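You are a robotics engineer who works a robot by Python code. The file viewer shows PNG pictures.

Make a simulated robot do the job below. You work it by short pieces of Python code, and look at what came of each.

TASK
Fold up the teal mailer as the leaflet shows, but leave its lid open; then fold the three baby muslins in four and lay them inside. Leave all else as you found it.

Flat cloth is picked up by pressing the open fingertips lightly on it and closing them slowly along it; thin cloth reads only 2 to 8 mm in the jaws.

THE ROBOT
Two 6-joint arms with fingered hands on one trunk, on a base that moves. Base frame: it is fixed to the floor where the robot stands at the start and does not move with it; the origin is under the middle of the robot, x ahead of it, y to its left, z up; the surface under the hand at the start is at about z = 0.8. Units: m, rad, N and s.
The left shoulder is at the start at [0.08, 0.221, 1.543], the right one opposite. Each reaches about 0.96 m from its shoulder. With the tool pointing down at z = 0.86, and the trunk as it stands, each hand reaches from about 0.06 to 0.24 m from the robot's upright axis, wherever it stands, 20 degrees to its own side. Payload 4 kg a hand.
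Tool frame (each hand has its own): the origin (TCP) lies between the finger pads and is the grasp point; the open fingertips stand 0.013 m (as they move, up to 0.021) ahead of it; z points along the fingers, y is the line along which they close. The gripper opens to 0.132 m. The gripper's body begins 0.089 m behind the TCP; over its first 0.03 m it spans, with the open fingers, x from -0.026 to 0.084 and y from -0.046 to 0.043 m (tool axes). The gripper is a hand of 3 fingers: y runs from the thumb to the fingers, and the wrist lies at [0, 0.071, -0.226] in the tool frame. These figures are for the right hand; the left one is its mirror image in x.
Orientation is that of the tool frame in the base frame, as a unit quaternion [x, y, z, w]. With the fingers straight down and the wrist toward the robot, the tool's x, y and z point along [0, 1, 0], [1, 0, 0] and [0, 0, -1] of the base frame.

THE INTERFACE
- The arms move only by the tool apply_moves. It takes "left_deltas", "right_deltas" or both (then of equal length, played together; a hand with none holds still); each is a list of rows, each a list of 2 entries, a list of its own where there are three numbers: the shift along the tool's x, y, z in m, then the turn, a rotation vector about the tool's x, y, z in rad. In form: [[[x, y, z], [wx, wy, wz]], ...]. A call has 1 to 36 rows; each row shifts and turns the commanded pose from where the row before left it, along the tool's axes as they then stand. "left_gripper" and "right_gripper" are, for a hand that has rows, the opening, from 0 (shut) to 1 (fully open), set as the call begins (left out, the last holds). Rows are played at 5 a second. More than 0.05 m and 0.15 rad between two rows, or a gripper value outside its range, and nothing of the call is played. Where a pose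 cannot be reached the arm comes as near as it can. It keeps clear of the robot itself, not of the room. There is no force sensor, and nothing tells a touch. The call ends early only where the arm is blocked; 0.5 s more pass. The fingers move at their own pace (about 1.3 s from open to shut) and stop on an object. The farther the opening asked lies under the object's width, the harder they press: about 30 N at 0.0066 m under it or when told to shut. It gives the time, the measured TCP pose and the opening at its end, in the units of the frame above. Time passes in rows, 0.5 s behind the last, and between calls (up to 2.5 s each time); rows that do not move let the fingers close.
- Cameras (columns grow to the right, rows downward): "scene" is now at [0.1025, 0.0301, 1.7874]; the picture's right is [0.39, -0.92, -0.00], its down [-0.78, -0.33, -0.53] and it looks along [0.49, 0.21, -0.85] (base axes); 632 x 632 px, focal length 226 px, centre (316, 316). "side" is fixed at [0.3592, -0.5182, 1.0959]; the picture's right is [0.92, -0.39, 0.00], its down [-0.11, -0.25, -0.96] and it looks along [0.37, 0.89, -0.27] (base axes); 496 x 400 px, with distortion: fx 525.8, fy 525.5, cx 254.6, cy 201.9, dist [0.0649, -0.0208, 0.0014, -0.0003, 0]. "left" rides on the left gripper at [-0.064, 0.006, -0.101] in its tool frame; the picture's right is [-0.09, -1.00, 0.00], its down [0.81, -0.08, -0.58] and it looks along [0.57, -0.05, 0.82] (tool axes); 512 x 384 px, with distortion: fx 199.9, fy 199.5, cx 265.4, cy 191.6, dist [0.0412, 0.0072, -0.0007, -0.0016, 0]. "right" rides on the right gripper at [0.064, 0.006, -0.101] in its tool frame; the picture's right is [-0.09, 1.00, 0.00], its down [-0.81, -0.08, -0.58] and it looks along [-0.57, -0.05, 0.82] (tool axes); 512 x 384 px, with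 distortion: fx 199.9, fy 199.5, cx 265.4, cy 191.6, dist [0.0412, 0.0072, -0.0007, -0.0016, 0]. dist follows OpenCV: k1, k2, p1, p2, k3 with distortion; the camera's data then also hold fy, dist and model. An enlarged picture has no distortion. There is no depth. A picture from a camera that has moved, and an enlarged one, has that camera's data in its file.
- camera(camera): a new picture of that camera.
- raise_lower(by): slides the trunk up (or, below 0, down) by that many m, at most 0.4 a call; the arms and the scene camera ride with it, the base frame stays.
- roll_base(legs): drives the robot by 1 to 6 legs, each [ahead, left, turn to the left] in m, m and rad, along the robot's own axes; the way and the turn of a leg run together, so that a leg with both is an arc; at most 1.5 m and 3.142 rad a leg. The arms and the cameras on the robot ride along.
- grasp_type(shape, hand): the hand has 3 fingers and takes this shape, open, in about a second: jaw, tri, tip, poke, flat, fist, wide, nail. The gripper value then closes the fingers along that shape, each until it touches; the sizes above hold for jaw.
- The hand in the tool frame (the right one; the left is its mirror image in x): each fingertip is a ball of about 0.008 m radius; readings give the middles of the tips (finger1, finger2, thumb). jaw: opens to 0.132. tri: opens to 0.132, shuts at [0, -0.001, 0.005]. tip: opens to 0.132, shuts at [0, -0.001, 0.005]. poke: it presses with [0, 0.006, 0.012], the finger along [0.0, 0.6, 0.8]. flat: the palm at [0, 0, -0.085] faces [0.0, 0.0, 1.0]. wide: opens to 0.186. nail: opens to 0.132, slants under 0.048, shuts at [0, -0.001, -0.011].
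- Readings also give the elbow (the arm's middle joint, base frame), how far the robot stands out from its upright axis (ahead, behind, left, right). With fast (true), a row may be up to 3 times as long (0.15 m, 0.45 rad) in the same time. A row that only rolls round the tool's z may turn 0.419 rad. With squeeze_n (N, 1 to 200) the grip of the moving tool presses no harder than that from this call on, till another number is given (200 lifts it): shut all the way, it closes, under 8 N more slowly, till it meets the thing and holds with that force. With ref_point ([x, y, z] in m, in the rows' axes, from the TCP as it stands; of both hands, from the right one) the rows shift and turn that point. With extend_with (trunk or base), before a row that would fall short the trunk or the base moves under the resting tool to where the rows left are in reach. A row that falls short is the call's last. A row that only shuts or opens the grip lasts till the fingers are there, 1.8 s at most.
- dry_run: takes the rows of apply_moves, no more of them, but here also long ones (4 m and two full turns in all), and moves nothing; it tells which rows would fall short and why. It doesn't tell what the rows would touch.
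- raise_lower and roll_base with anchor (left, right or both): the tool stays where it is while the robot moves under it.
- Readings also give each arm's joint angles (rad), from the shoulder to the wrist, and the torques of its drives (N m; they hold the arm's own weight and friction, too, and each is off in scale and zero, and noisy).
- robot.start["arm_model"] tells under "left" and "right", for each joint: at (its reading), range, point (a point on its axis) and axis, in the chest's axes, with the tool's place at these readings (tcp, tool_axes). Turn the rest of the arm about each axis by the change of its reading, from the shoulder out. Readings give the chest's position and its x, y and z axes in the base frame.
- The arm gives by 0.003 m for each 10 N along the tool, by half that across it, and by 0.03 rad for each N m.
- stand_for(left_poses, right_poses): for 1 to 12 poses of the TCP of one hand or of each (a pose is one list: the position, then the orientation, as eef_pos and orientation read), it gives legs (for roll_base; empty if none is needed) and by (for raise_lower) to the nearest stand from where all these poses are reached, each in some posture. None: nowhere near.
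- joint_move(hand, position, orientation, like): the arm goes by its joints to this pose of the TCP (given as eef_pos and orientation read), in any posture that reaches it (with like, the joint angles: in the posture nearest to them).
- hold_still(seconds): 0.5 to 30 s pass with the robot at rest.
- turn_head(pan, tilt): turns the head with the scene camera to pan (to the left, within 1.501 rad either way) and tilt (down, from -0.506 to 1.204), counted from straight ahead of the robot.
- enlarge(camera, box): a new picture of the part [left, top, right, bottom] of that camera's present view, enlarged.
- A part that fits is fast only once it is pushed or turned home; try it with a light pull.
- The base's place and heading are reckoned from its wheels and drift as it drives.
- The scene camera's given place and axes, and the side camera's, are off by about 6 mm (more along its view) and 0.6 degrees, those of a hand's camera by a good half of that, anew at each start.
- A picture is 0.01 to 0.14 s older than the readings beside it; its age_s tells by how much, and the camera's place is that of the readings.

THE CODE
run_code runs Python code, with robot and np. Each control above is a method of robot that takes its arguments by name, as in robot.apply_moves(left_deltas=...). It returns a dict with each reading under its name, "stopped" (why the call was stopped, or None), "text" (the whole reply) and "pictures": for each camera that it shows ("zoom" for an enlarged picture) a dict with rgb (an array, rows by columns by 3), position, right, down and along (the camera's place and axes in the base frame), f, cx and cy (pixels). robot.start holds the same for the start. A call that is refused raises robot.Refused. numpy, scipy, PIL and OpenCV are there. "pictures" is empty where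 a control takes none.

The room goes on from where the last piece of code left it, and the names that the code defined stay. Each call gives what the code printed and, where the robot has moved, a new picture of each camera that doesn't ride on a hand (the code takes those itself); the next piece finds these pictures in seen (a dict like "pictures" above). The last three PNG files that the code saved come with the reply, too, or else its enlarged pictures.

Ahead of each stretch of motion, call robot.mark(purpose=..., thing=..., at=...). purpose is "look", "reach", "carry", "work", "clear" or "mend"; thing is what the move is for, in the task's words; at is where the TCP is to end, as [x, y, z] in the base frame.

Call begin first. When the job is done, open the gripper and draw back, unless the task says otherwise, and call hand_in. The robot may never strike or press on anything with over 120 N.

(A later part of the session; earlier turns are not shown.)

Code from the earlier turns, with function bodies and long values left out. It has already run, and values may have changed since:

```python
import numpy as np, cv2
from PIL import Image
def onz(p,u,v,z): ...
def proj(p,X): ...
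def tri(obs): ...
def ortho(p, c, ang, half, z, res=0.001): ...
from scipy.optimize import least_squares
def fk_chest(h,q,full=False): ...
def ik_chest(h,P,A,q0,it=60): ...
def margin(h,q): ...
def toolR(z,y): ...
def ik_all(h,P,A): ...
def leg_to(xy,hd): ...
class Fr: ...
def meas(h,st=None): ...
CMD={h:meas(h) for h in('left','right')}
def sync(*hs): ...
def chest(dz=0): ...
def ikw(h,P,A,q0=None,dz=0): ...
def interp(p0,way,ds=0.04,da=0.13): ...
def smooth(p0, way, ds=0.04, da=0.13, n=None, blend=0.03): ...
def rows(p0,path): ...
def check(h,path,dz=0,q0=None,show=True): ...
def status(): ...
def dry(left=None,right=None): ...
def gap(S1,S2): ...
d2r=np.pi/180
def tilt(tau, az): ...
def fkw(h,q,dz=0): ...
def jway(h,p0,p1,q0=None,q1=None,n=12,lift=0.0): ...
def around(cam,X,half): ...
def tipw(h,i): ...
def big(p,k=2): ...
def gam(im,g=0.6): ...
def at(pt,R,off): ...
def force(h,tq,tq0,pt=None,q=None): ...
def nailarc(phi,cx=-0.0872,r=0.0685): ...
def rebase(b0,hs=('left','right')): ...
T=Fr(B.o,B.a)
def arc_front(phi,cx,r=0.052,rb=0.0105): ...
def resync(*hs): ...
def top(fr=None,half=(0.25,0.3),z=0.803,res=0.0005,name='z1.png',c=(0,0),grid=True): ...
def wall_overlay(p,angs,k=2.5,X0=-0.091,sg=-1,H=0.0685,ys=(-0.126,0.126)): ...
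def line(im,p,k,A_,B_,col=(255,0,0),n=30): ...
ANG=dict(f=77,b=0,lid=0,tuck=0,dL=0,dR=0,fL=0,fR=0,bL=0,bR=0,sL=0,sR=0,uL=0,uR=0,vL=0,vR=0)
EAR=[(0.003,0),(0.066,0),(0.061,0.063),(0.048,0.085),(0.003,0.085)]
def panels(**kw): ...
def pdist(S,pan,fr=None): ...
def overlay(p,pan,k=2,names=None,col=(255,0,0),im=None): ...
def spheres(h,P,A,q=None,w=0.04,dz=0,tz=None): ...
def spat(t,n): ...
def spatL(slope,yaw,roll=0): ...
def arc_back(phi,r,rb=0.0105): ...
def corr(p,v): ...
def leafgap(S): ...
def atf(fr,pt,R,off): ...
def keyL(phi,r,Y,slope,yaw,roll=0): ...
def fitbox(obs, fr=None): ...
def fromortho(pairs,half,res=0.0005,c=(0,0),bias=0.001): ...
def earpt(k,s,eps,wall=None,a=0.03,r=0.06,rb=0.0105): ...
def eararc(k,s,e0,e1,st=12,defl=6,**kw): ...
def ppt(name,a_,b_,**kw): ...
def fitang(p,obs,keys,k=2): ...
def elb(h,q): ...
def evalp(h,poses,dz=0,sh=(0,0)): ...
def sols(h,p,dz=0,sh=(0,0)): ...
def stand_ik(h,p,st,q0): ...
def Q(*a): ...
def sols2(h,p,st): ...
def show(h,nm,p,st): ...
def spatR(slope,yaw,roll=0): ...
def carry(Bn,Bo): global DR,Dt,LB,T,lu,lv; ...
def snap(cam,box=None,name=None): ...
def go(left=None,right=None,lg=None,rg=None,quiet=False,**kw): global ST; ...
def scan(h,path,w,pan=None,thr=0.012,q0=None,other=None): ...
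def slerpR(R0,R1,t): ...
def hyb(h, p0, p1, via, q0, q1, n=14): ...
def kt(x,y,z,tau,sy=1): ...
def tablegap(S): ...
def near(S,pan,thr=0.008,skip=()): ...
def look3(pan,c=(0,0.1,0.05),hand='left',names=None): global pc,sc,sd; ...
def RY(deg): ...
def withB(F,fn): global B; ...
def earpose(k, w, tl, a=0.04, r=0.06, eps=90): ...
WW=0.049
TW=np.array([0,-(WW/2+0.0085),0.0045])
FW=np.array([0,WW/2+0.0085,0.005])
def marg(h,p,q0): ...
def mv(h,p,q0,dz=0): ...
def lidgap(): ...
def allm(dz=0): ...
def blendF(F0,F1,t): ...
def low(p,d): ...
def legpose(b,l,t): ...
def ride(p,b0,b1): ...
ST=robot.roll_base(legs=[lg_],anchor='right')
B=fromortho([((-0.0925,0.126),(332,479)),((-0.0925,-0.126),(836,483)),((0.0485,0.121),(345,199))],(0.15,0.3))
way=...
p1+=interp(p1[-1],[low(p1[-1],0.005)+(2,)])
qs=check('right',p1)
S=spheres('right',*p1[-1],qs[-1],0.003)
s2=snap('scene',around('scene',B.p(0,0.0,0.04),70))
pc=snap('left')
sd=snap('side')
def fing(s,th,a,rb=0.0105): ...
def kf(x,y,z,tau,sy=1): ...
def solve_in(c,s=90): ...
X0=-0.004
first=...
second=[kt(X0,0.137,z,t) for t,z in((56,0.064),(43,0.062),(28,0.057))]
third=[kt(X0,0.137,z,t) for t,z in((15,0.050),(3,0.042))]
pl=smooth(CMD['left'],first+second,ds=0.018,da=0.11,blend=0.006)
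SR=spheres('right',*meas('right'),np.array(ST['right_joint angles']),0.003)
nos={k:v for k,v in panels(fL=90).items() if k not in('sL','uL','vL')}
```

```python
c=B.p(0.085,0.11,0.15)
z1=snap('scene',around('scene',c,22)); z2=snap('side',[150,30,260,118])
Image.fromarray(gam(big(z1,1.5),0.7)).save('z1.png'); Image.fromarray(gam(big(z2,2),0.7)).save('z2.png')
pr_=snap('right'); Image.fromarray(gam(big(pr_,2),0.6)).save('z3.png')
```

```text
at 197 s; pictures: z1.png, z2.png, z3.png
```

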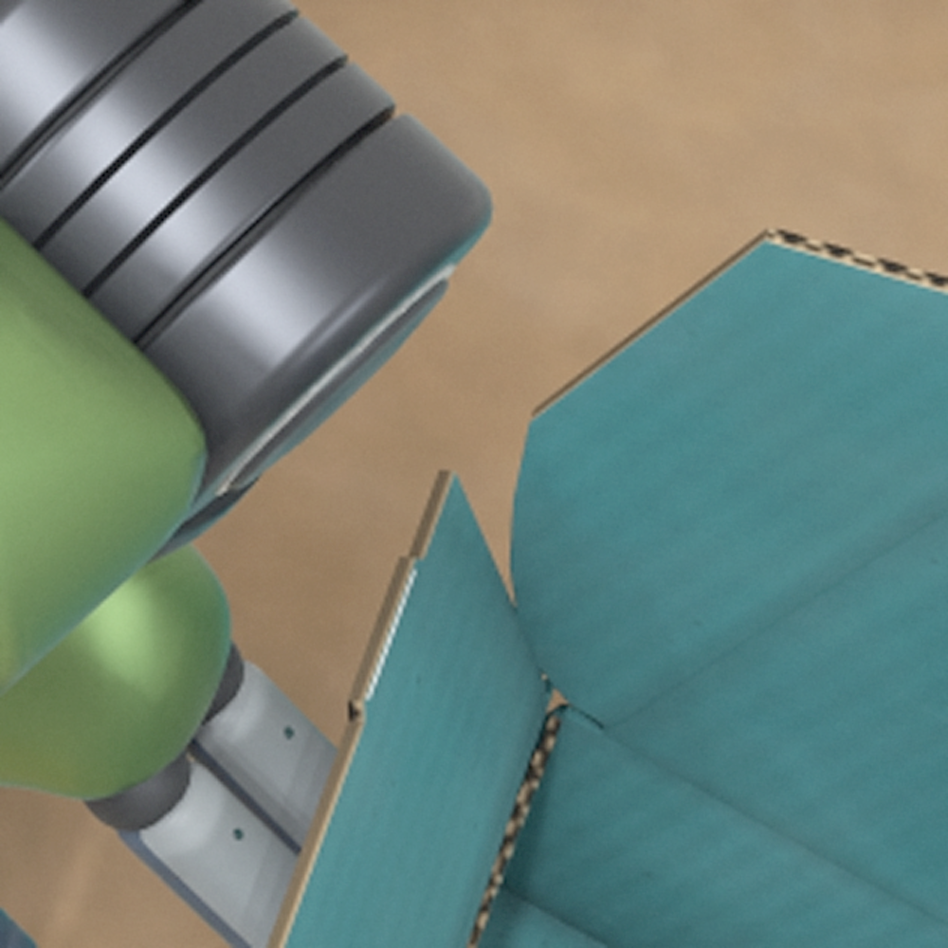

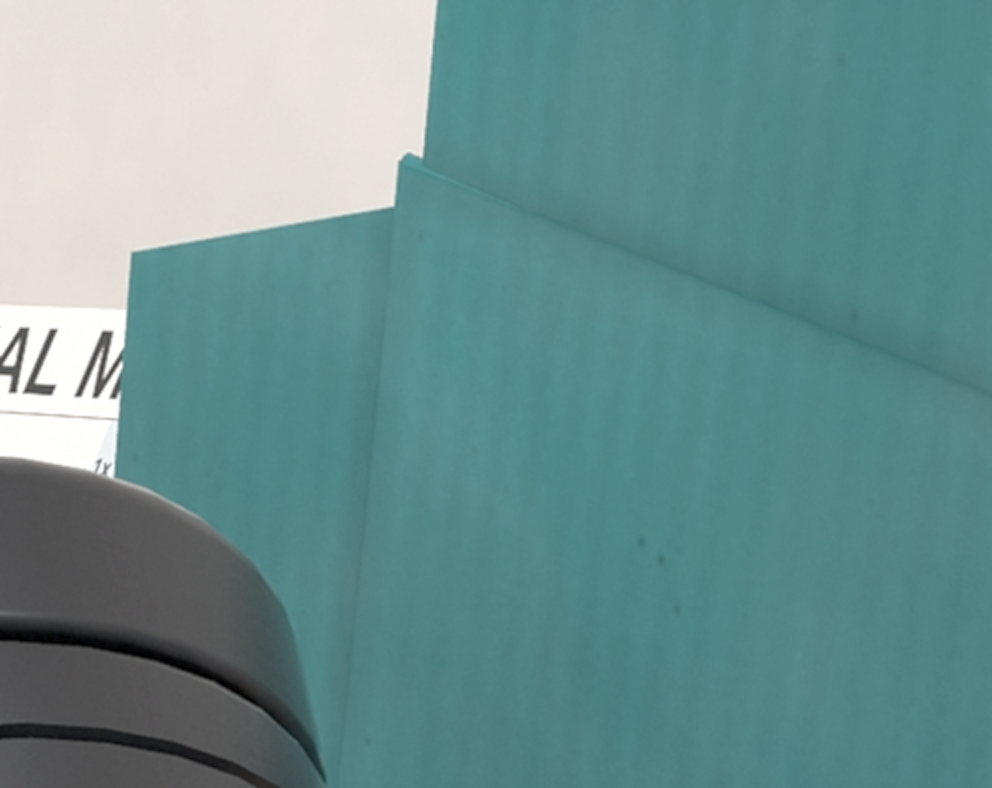

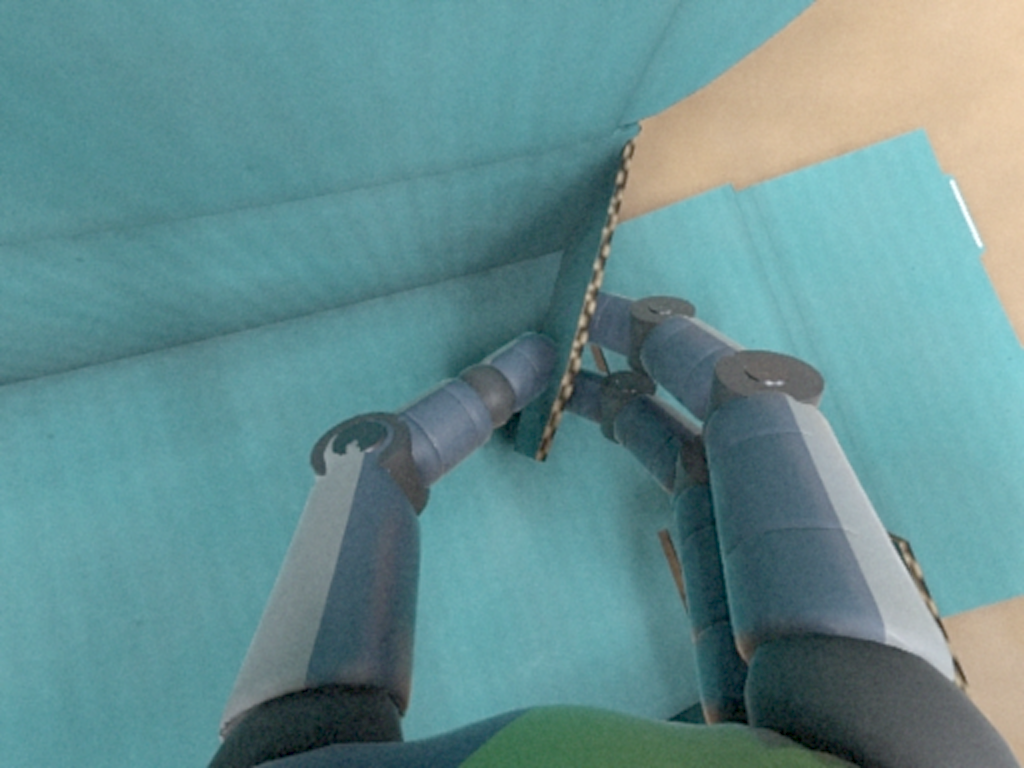

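```python
back=[kt(X0,0.15,0.064,45),kf(X0,0.135,0.123,64),kf(X0,0.175,0.113,70),kf(X0,0.215,0.092,70),kf(X0,0.25,0.088,70)]
pb=smooth(CMD['left'],back,ds=0.022,da=0.13,blend=0.008); check('left',pb)
robot.mark(purpose='mend',thing='left side wall of the mailer: back off',at=pb[-1][0].tolist())
go(left=pb)
p=top(B,(0.15,0.3),grid=False); sd=snap('side'); pr_=snap('right'); ANG.update(sL=50,uL=-5,vL=-5,fL=78)
Image.fromarray(overlay(sd,panels(),2,im=gam(big(sd,2),0.6))).save('z2.png')
Image.fromarray(overlay(pr_,panels(),2,names=['fR','bR','base','f','b'],im=gam(big(pr_,2),0.6))).save('z3.png')
```

```text
left rows 12 err 0.0000 margin 0.40 jump 0.12 q end [ 0.12  0.5   0.66  0.51 -1.35 -2.  ]
left tcp [-0.006   0.2661  0.0607] off mm [-2.   0.1  2. ] rot [-0.     0.001 -0.001] w 0.0484
   tips [[-0.0184, 0.2497, 0.0896], [0.0057, 0.2502, 0.0886], [-0.0057, 0.2732, 0.0289]] tool [[-0.0124, 0.0327, 0.0055], [0.0117, 0.0317, 0.0054], [0.0003, -0.0323, 0.0042]]
   q [0.126, 0.459, 0.0, 0.745, 0.511, -1.386, -1.988] tq [-1.53, 16.54, 0.32, 6.25, 0.6, -0.2, -0.14]
right tcp [ 0.0307 -0.118   0.0412] off mm [ 0.5 -1.4  9.8] rot [-0.011 -0.014 -0.005] w 0.0009
   tips [[0.0418, -0.1304, 0.0447], [0.0228, -0.1253, 0.0303], [0.0322, -0.1141, 0.0399]] tool [[0.0122, 0.0106, 0.0051], [-0.012, 0.0083, 0.0045], [-0.0001, -0.0041, 0.0016]]
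   q [0.3, -0.148, 0.0, 1.576, 0.881, -0.991, 0.974] tq [-1.51, -0.4, -1.58, -0.47, -0.19, -1.6, 0.89]
t 200.3 stopped None chest [-0.0357, 0.0333, 1.4822] [-0.0387, 0.0294, 0.423]
at 200 s; pictures: scene, side, z1.png, z2.png, z3.png
```

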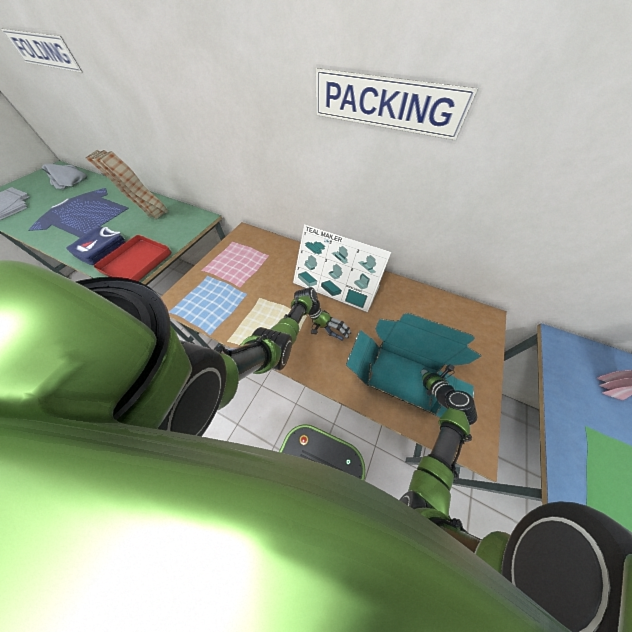

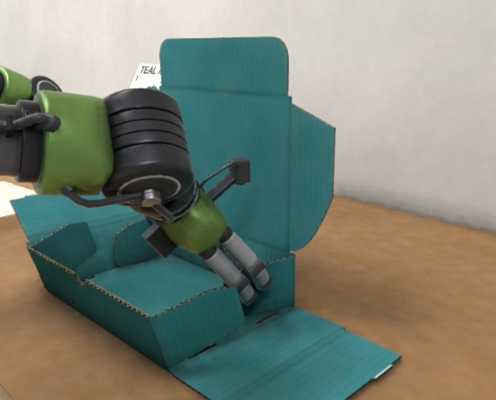

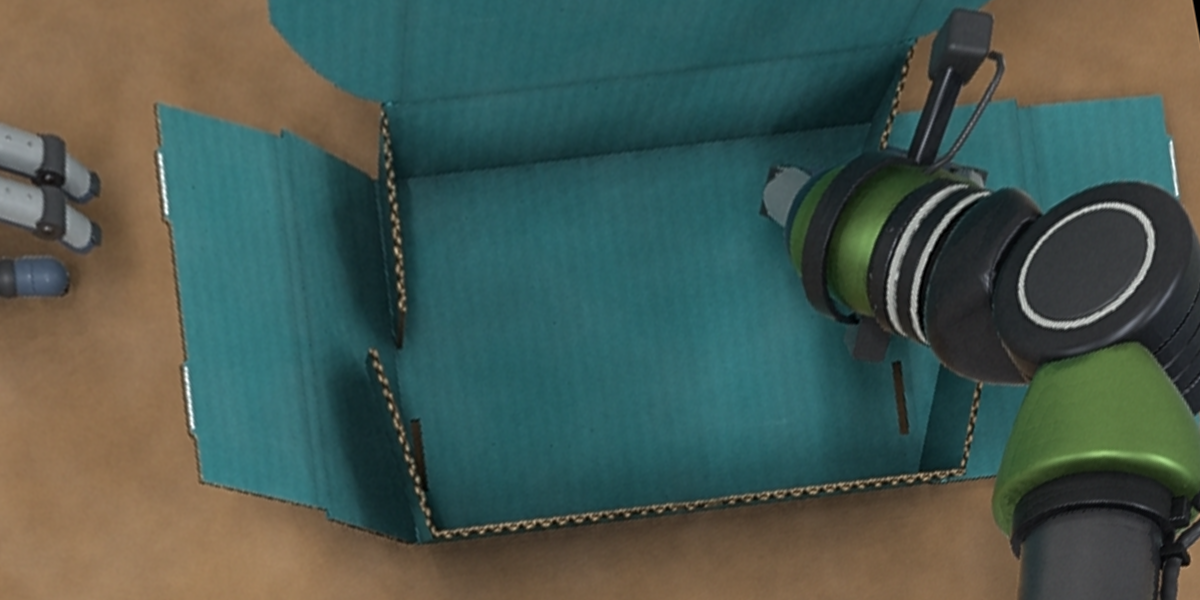

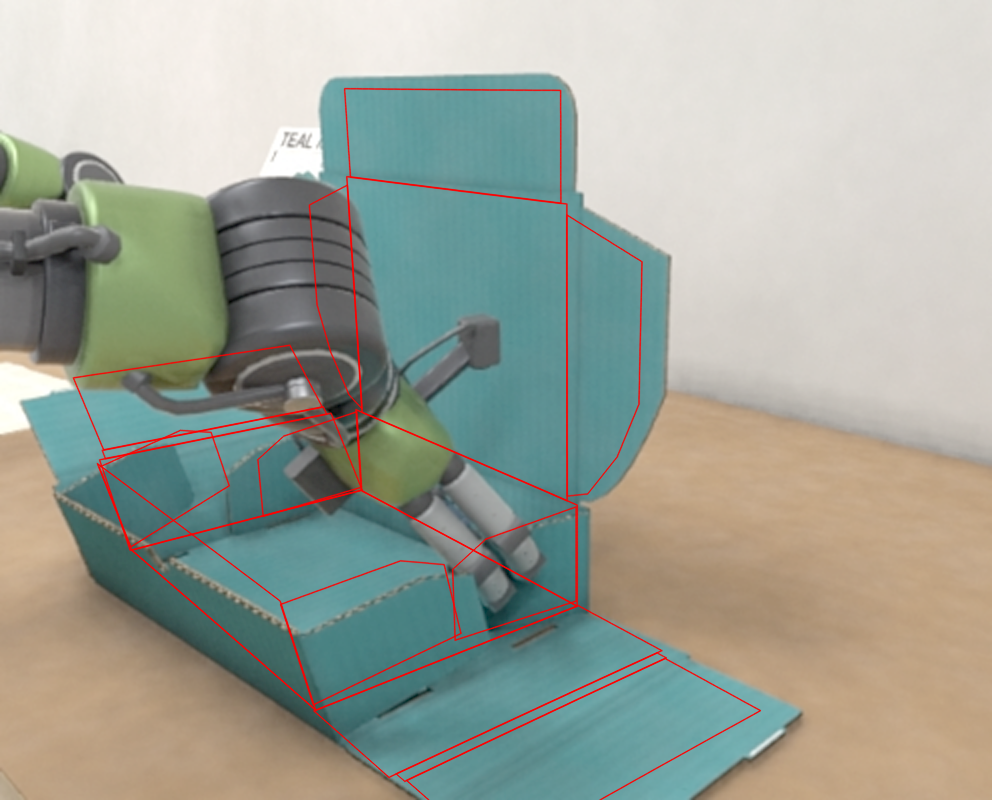

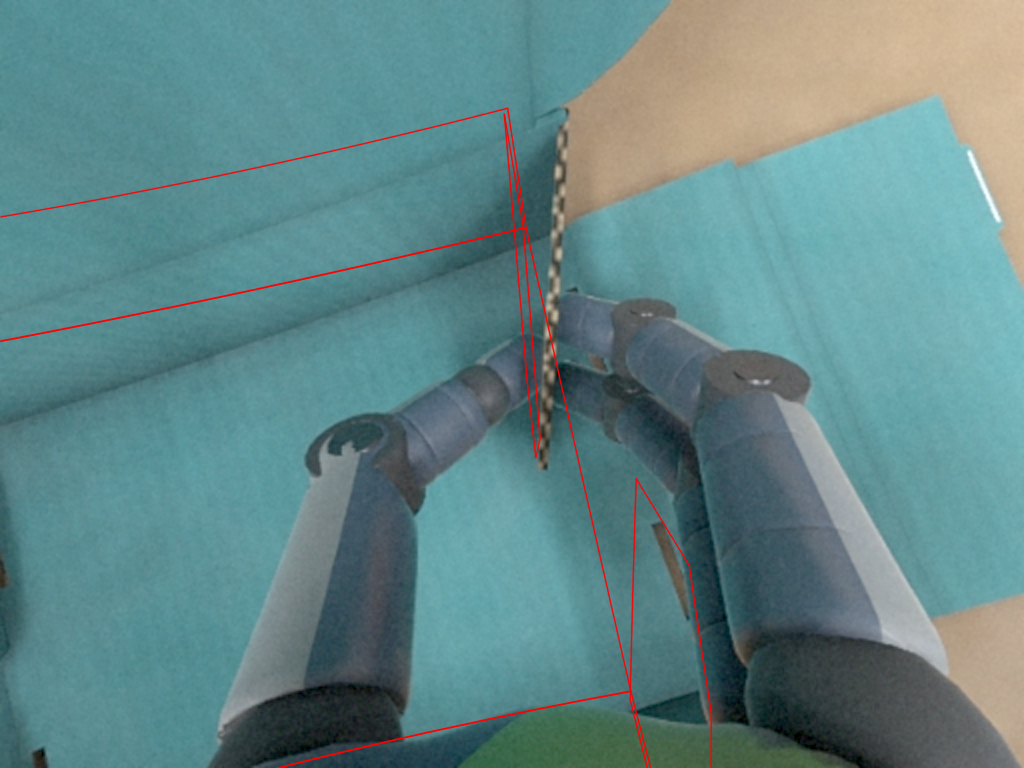

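```python
B=fromortho([((-0.0485,-0.121),(900,398)),((-0.0485,0.121),(420,456)),((-0.0925,0.126),(418,543))],(0.15,0.3))
P,A=meas('right'); t=B.inv(P); print(t,(B.R.T@A).round(3))
r_=np.hypot(0.091-t[0],t[1]+0.125); e_=90+np.degrees(np.arctan2(t[1]+0.125,0.091-t[0])); print(r_,e_)
way=[(CMD['right'][0]+[0,0,0.009],CMD['right'][1]),earpose('b',82,-27,a=0.041,r=r_,eps=100),earpose('b',71,-16,a=0.041,r=r_,eps=88)]
p1=smooth(CMD['right'],way,ds=0.015,da=0.12,blend=0.003)
EL=earpose('b',68,2,a=0.014,r=0.064,eps=87)
p2=smooth(p1[-1],[EL],ds=0.02,da=0.12)
check('right',p1+p2); print(B.inv(EL[0]))
robot.mark(purpose='mend',thing='back right ear of the mailer: grip it anew at its lower edge',at=EL[0].tolist())
go(right=p1,quiet=True)
go(right=[p1[-1]]+p2,rg=0.03/0.132)
ANG.update(b=68,bR=85,bL=78,f=75,sL=55,uL=-6,vL=-6)
s2=snap('scene',around('scene',B.p(0,0.0,0.04),70)); pr_=snap('right'); sd=snap('side')
Image.fromarray(overlay(s2,panels(),2)).save('z1.png')
Image.fromarray(overlay(sd,panels(),2,im=gam(big(sd,2),0.6))).save('z2.png')
Image.fromarray(overlay(pr_,panels(),2,names=['fR','bR','base','f','b'],im=gam(big(pr_,2),0.6))).save('z3.png')
```

```text
shift [-0.0162 -0.024 ] 0.1176 res 0.0007 T [-0.137 -0.006  0.   ] 1.7
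[ 0.0355 -0.0989  0.0412] [[ 0.763 -0.259  0.592]
 [-0.202 -0.966 -0.163]
 [ 0.614  0.004 -0.789]]
0.06131600593215204 115.17189246020787
right rows 10 err 0.0000 margin 0.27 jump 0.15 q end [ 0.35  0.34  1.1   0.66 -1.74  1.23]
[ 0.037  -0.1283  0.0384]
left tcp [0.0457 0.2853 0.0596] off mm [-0.4 -1.2  0.9] rot [ 0.     0.002 -0.002] w 0.0484
   tips [[0.0315, 0.2706, 0.0885], [0.0555, 0.2681, 0.0875], [0.0468, 0.2924, 0.0278]] tool [[-0.0124, 0.0327, 0.0055], [0.0117, 0.0317, 0.0054], [0.0003, -0.0323, 0.0042]]
   q [0.124, 0.456, 0.0, 0.75, 0.511, -1.386, -1.986] tq [-0.91, 16.6, 0.33, 5.76, 0.6, -0.31, -0.2]
right tcp [ 0.0359 -0.1289  0.0397] off mm [-1.1 -0.6  1.3] rot [ 0.002 -0.     0.001] w 0.031
   tips [[0.0484, -0.151, 0.034], [0.0244, -0.1523, 0.0341], [0.0347, -0.1056, 0.0366]] tool [[0.0116, 0.0228, 0.0048], [-0.0124, 0.0229, 0.0055], [0.0001, -0.0233, 0.0036]]
   q [0.354, 0.321, 0.0, 1.147, 0.663, -1.756, 1.234] tq [-1.13, 16.33, -1.48, 6.05, 0.43, -0.28, -0.06]
t 204.3 stopped None chest [-0.0322, 0.0335, 1.4821] [-0.0387, 0.0294, 0.423]
at 204 s; pictures: scene, side, z1.png, z2.png, z3.png
```

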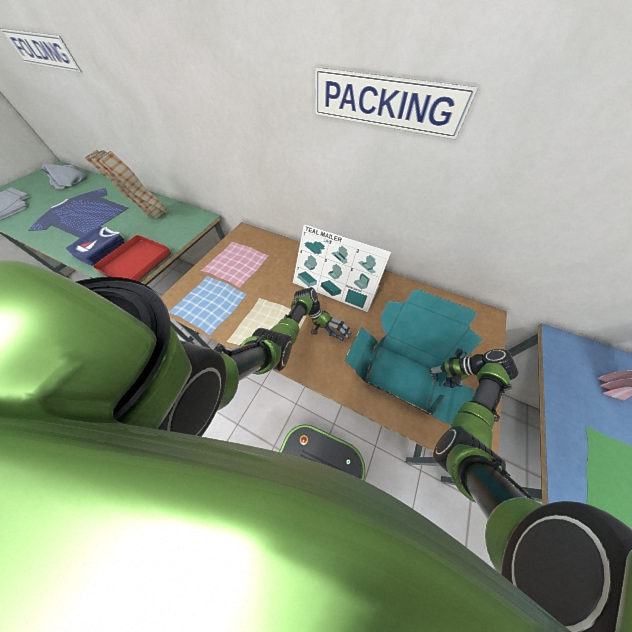

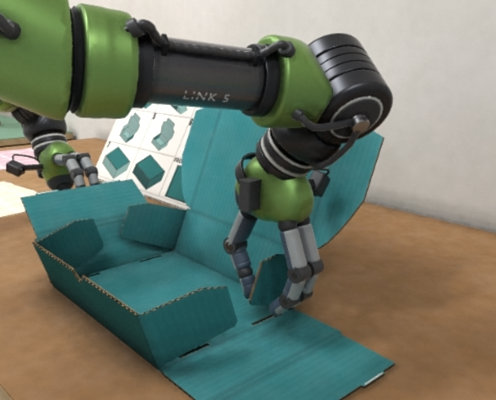

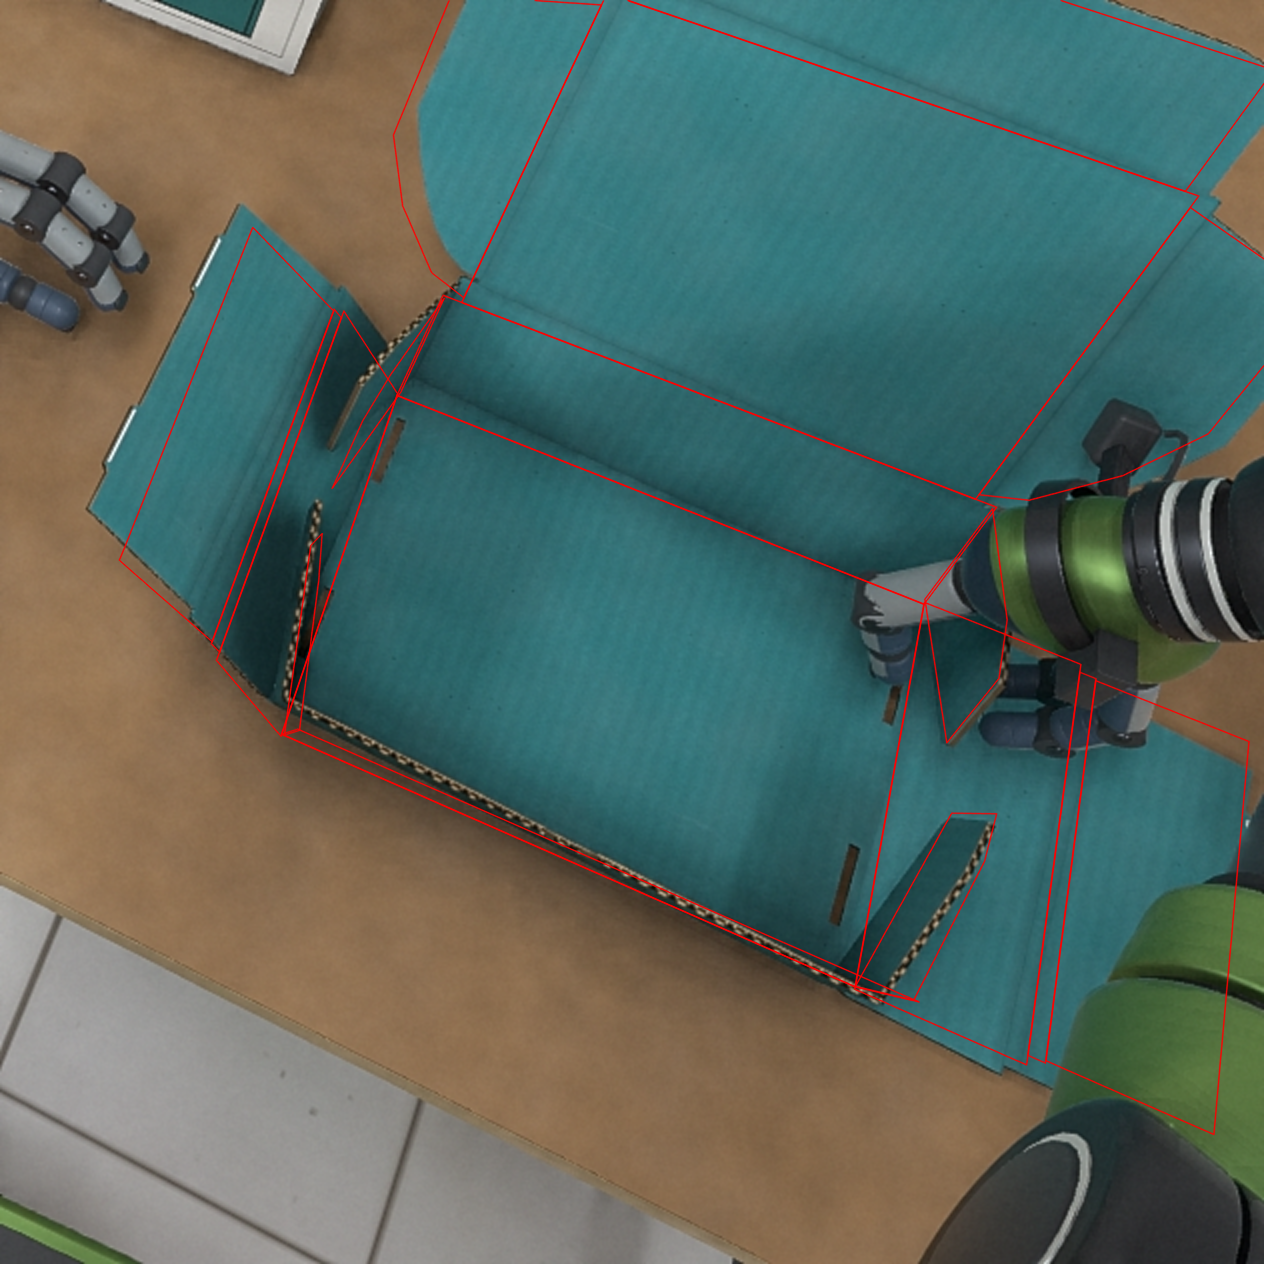

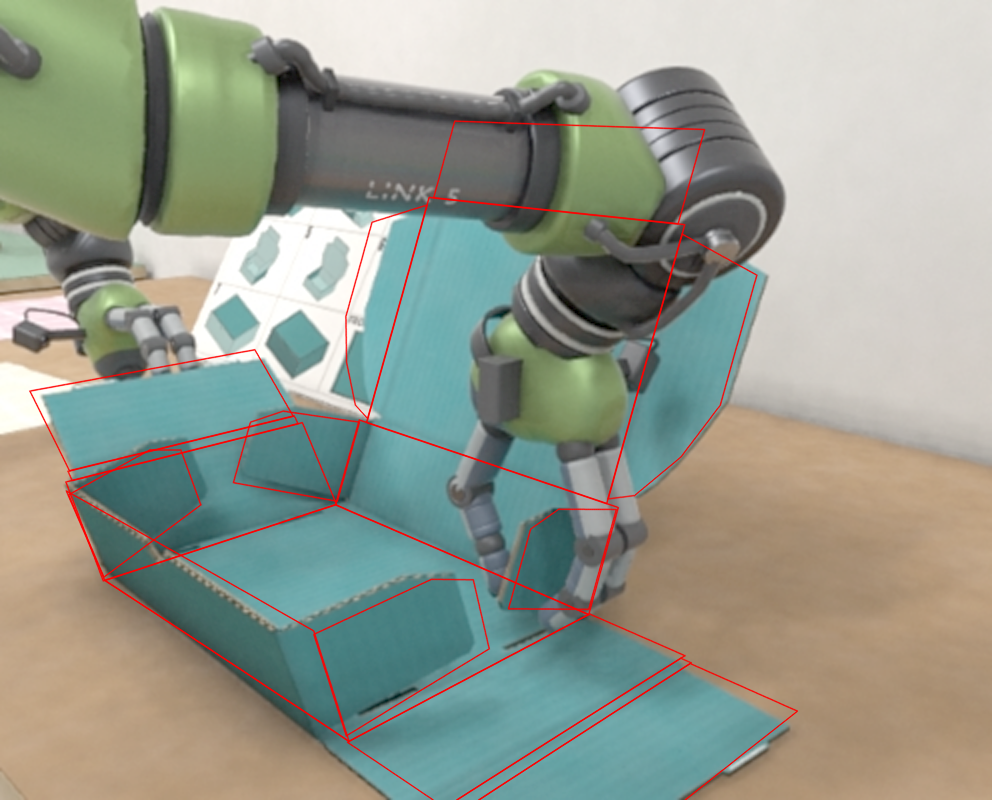

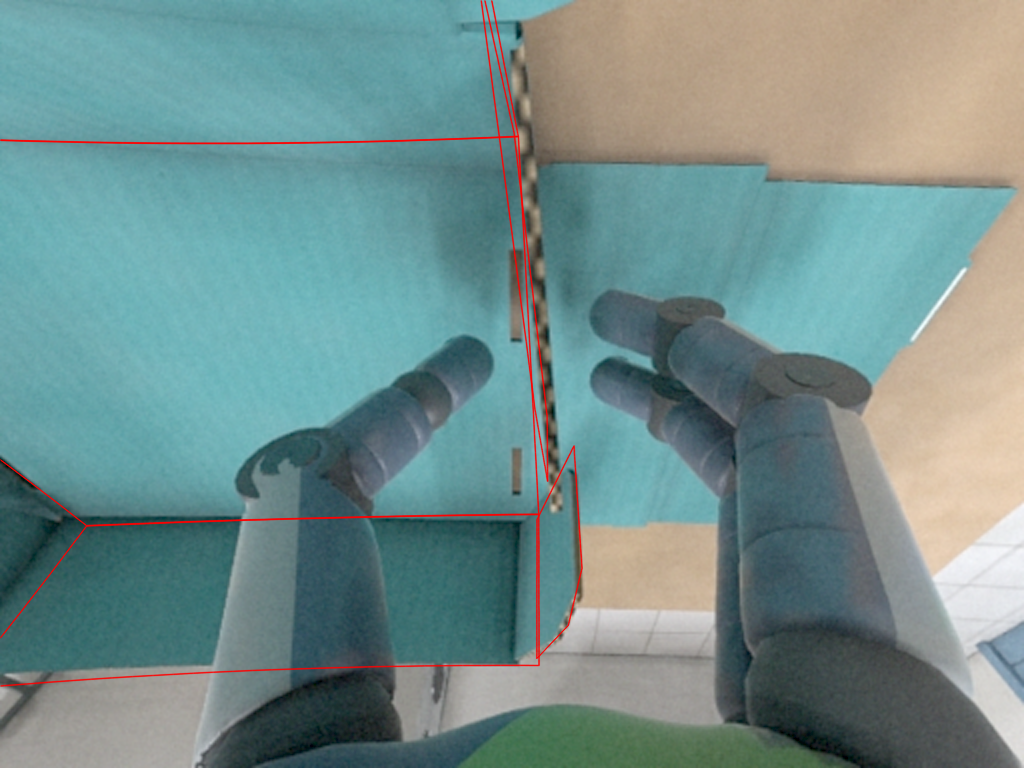

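```python
px=lambda u,v:((u/2)-0.5,(v/2)-0.5)
B=fitbox([(s2,(0.0485,0.121,0.003),px(389.5,451)),(s2,(-0.0485,-0.121,0.003),px(845,884.5)),(pr_,(0.0485,-0.121,0.003),px(516,296)),(pr_,(-0.0485,-0.121,0.003),px(516.5,471))])
print(T.inv(B.o),(B.a-T.a)/d2r)
a=fitang(s2,[('b',0.0675,0.126,(461,277)),('lid',0.178,-0.117,(1219,202))],['b','lid'])
a=fitang(s2,[('bR',0.003,0.085,(950,744)),('bR',0.048,0.085,(1003,683))],['b','bR'])
a=fitang(s2,[('vL',0.0655,0.087,(240,205)),('vL',0.0655,-0.087,(88,510)),('sL',0.0695,-0.092,(190,618)),('sL',0.0695,0.092,(342,287))],['sL','vL']); 
a=fitang(s2,[('f',0.0685,0.126,(287,697)),('f',0.0685,-0.126,(879,1001))],['f'])
ANG.update(b=66.5,bR=84)
z=snap('side',around('side',B.p(0.04,-0.125,0.035),45))
im=overlay(z,panels(),2,names=['bR','base'],im=gam(big(z,2),0.6))
for i in range(3):
    u=(proj(z,tipw('right',i))+0.5)*2; cv2.circle(im,tuple(np.round(u).astype(int).tolist()),4,(255,255,0),-1)
Image.fromarray(im).save('z1.png'); status()
```

```text
shift [ 0.0036  0.0024 -0.0684] res [ 1.   0.3  0.3  1.9 -1.  -1.5 -1.2  0.2]
[-0.1331 -0.0036  0.    ] -2.222056641220811
{'b': np.float64(66.9), 'lid': np.float64(-1.8)} [ 1.   0.5  2.7 -0.5]
{'b': np.float64(65.2), 'bR': np.float64(84.0)} [-1.5  3.6  1.  -2.4]
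{'sL': np.float64(46.6), 'vL': np.float64(-4.0)} [ 1.8 -4.8 -2.9  0.2  0.3 -1.1  0.7  0.8]
{'f': np.float64(73.9)} [-3.7 -2.1  9.5  3.9]
left tcp [0.0227 0.2851 0.0596] off mm [-0.3 -1.2  0.9] rot [ 0.     0.002 -0.002] w 0.0484
   tips [[0.0095, 0.2694, 0.0885], [0.0336, 0.2686, 0.0875], [0.0233, 0.2922, 0.0278]] tool [[-0.0124, 0.0327, 0.0055], [0.0117, 0.0317, 0.0054], [0.0003, -0.0323, 0.0042]]
   q [0.124, 0.456, 0.0, 0.75, 0.511, -1.386, -1.986] tq [-0.91, 16.6, 0.33, 5.76, 0.6, -0.31, -0.2]
right tcp [ 0.0412 -0.1288  0.0397] off mm [-1.1 -0.7  1.3] rot [ 0.002 -0.     0.001] w 0.031
   tips [[0.0552, -0.15, 0.034], [0.0313, -0.1529, 0.0341], [0.0384, -0.1056, 0.0366]] tool [[0.0116, 0.0228, 0.0048], [-0.0124, 0.0229, 0.0055], [0.0001, -0.0233, 0.0036]]
   q [0.354, 0.321, 0.0, 1.147, 0.663, -1.756, 1.234] tq [-1.13, 16.33, -1.48, 6.05, 0.43, -0.28, -0.06]
t 204.3 stopped None chest [-0.0322, 0.0335, 1.4821] [-0.0387, 0.0294, 0.423]
at 204 s; pictures: z1.png
```

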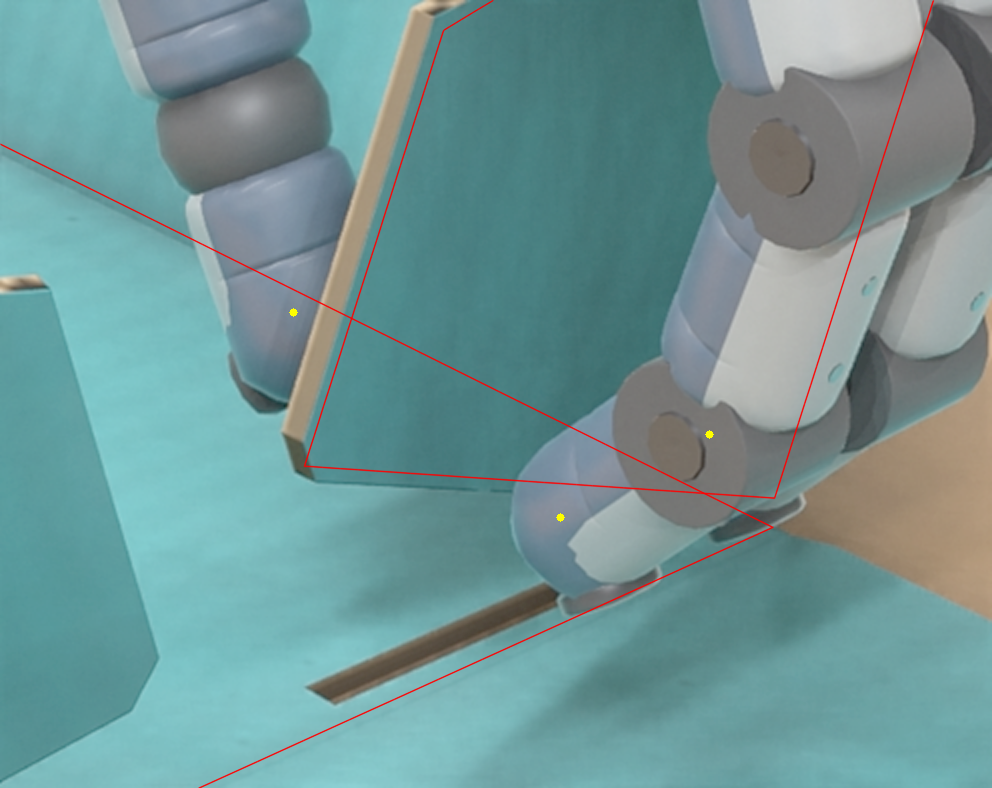

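```python
EAR[:]=[(0.002,0),(0.066,0),(0.061,0.065),(0.048,0.088),(0.006,0.088),(0.002,0.084)]
def earframe(w,eps):
    # frame of the back right ear in the world
    w*=d2r; e=eps*d2r; d=np.array([np.cos(w),0,np.sin(w)]); n=np.array([-np.sin(w),0,np.cos(w)]); ey=np.array([0,-1.,0])
    v=ey*np.cos(e)+n*np.sin(e); return B.p(0.091,-0.125,0.0015),B.R@np.c_[d,v,np.cross(d,v)]
def withear(p,e0,e1):
    o,R0=earframe(*e0); _,R1=earframe(*e1); M=R1@R0.T; return (o+M@(p[0]-o),M@p[1])
G0=(CMD['right'][0]+[0,0,0.001],CMD['right'][1])
way=[withear(G0,(66,89),e) for e in((72,95),(78,103),(83,111),(86.5,116))]
p1=smooth(G0,way,ds=0.02,da=0.11,blend=0.003); p1+=interp(p1[-1],[low(p1[-1],0.008)+(2,)])
qs=check('right',p1); S=spheres('right',*p1[-3],qs[-3],0.003); print(near(S,panels(b=87,bR=116),0.02))
robot.mark(purpose='mend',thing='back wall of the mailer: pull it nearly upright and hold the box down',at=p1[-1][0].tolist())
go(right=[G0],rg=0.0,quiet=True); print(ST['right_grip_width'],ST['t'],ST['right_fingertips'])
go(right=p1)
ANG.update(b=87,bR=116,bL=88,f=74,sL=47,uL=-2,vL=-2)
p=top(B,(0.15,0.3),grid=False); sd=snap('side'); pr_=snap('right')
Image.fromarray(overlay(sd,panels(),2,im=gam(big(sd,2),0.6))).save('z2.png')
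z=snap('side',around('side',B.p(0.04,-0.11,0.035),45)); Image.fromarray(gam(big(z,2),0.6)).save('z3.png')
```

```text
right rows 9 err 0.0000 margin 0.30 jump 0.12 q end [ 0.24 -0.    1.45  0.65 -1.1   1.46]
base:0(#20) fR:9(#25) bR:-2(#0) lid:10(#36) dR:10(#36) sR:11(#10) table:3(#20)
0.0167 205.1 [[0.0126, 0.0149, 0.0049], [-0.0123, 0.0168, 0.0049], [0.0003, -0.0176, 0.004]]
left tcp [0.0213 0.2855 0.0602] off mm [-1.7 -0.9  1.5] rot [ 0.     0.002 -0.002] w 0.0484
   tips [[0.0082, 0.2698, 0.0891], [0.0323, 0.269, 0.0881], [0.0219, 0.2926, 0.0284]] tool [[-0.0124, 0.0327, 0.0055], [0.0117, 0.0317, 0.0054], [0.0003, -0.0323, 0.0042]]
   q [0.124, 0.463, 0.0, 0.737, 0.511, -1.381, -1.988] tq [-0.68, 17.46, 0.15, 5.79, 0.54, -0.28, -0.2]
right tcp [ 0.0359 -0.101   0.0206] off mm [-1.2 -0.4  9. ] rot [-0.004 -0.003 -0.001] w 0.0003
   tips [[0.0469, -0.1115, 0.0205], [0.0244, -0.1049, 0.0133], [0.0395, -0.0948, 0.018]] tool [[0.013, 0.006, 0.0049], [-0.0114, 0.0072, 0.0042], [0.0004, -0.0072, 0.0025]]
   q [0.243, -0.012, 0.0, 1.491, 0.642, -1.119, 1.473] tq [-1.47, 4.69, -1.04, 1.07, 0.24, -0.35, 0.14]
t 207.3 stopped None chest [-0.036, 0.0331, 1.4825] [-0.0388, 0.0294, 0.423]
at 207 s; pictures: scene, side, z1.png, z2.png, z3.png
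```

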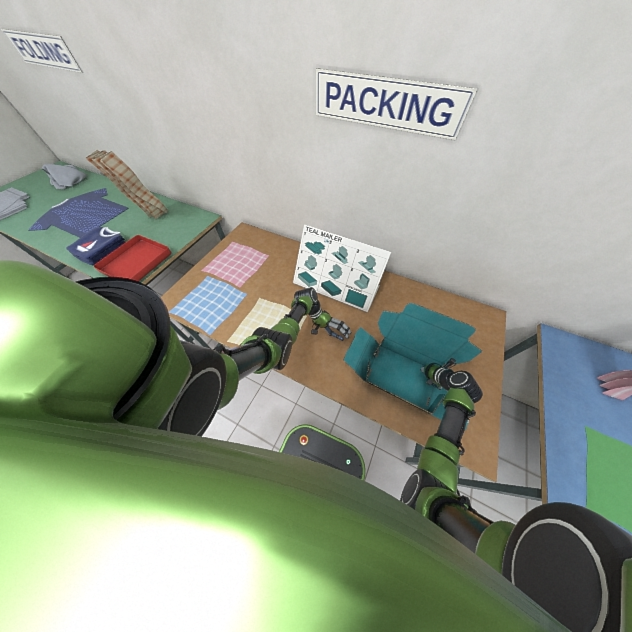

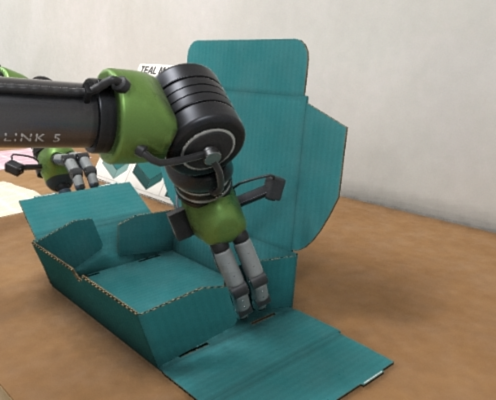

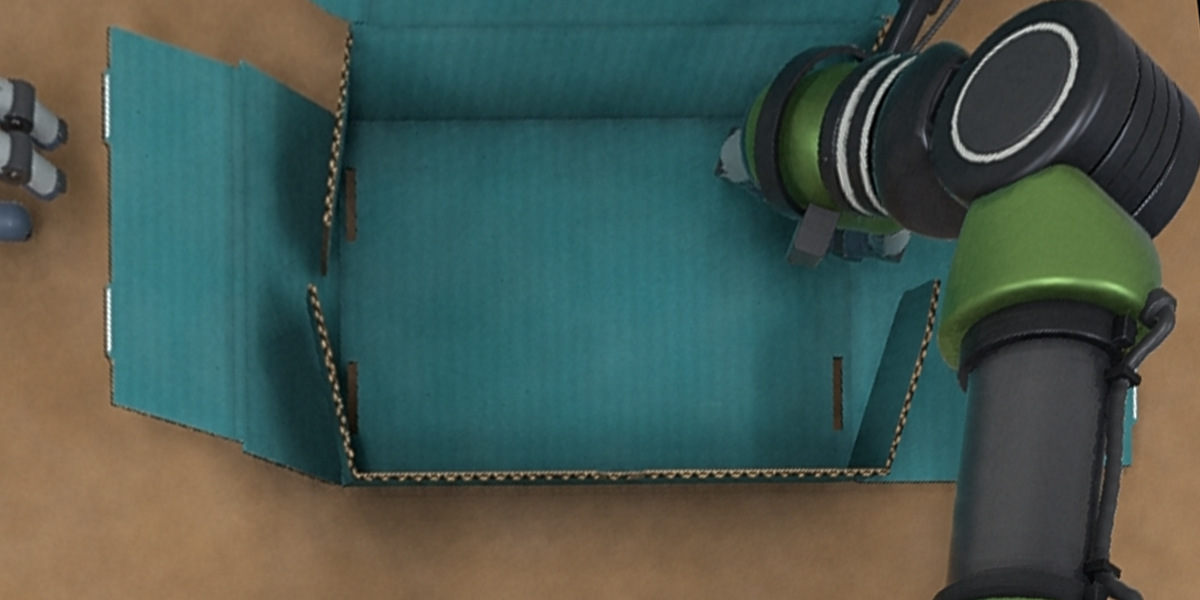

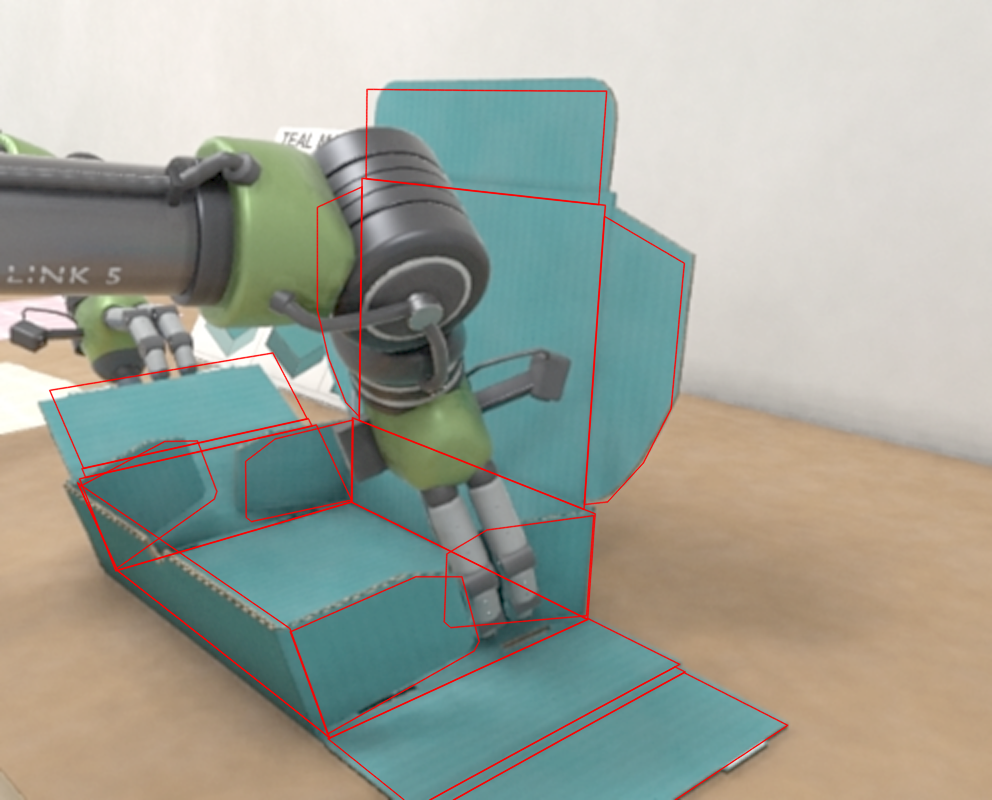

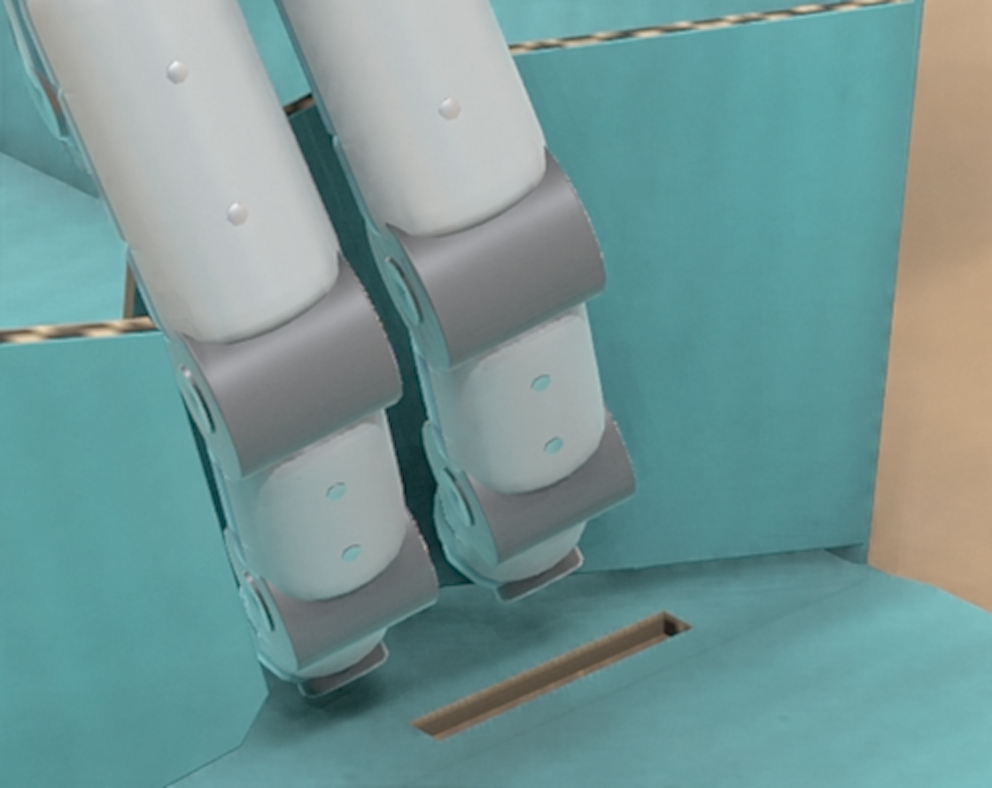

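```python
B=fromortho([((0.0485,0.121),(351.5,204.5)),((-0.0485,0.121),(353.5,397.5)),((-0.0485,-0.121),(838,393))],(0.15,0.3))
s2=snap('scene',around('scene',B.p(0,0.1,0.06),55)); pc=snap('left')
Image.fromarray(overlay(s2,panels(b=86,sL=43,uL=-3,vL=-3,fL=74,f=73),2)).save('z1.png')
Image.fromarray(overlay(pc,panels(b=86,sL=43,uL=-3,vL=-3),2,names=['sL','vL','dL','lid'],im=gam(big(pc,2),0.6))).save('z2.png')
```

```text
shift [-0.0002  0.0027] 0.0105 res 0.0003 T [-0.133 -0.001  0.   ] -1.6
at 207 s; pictures: z1.png, z2.png
```

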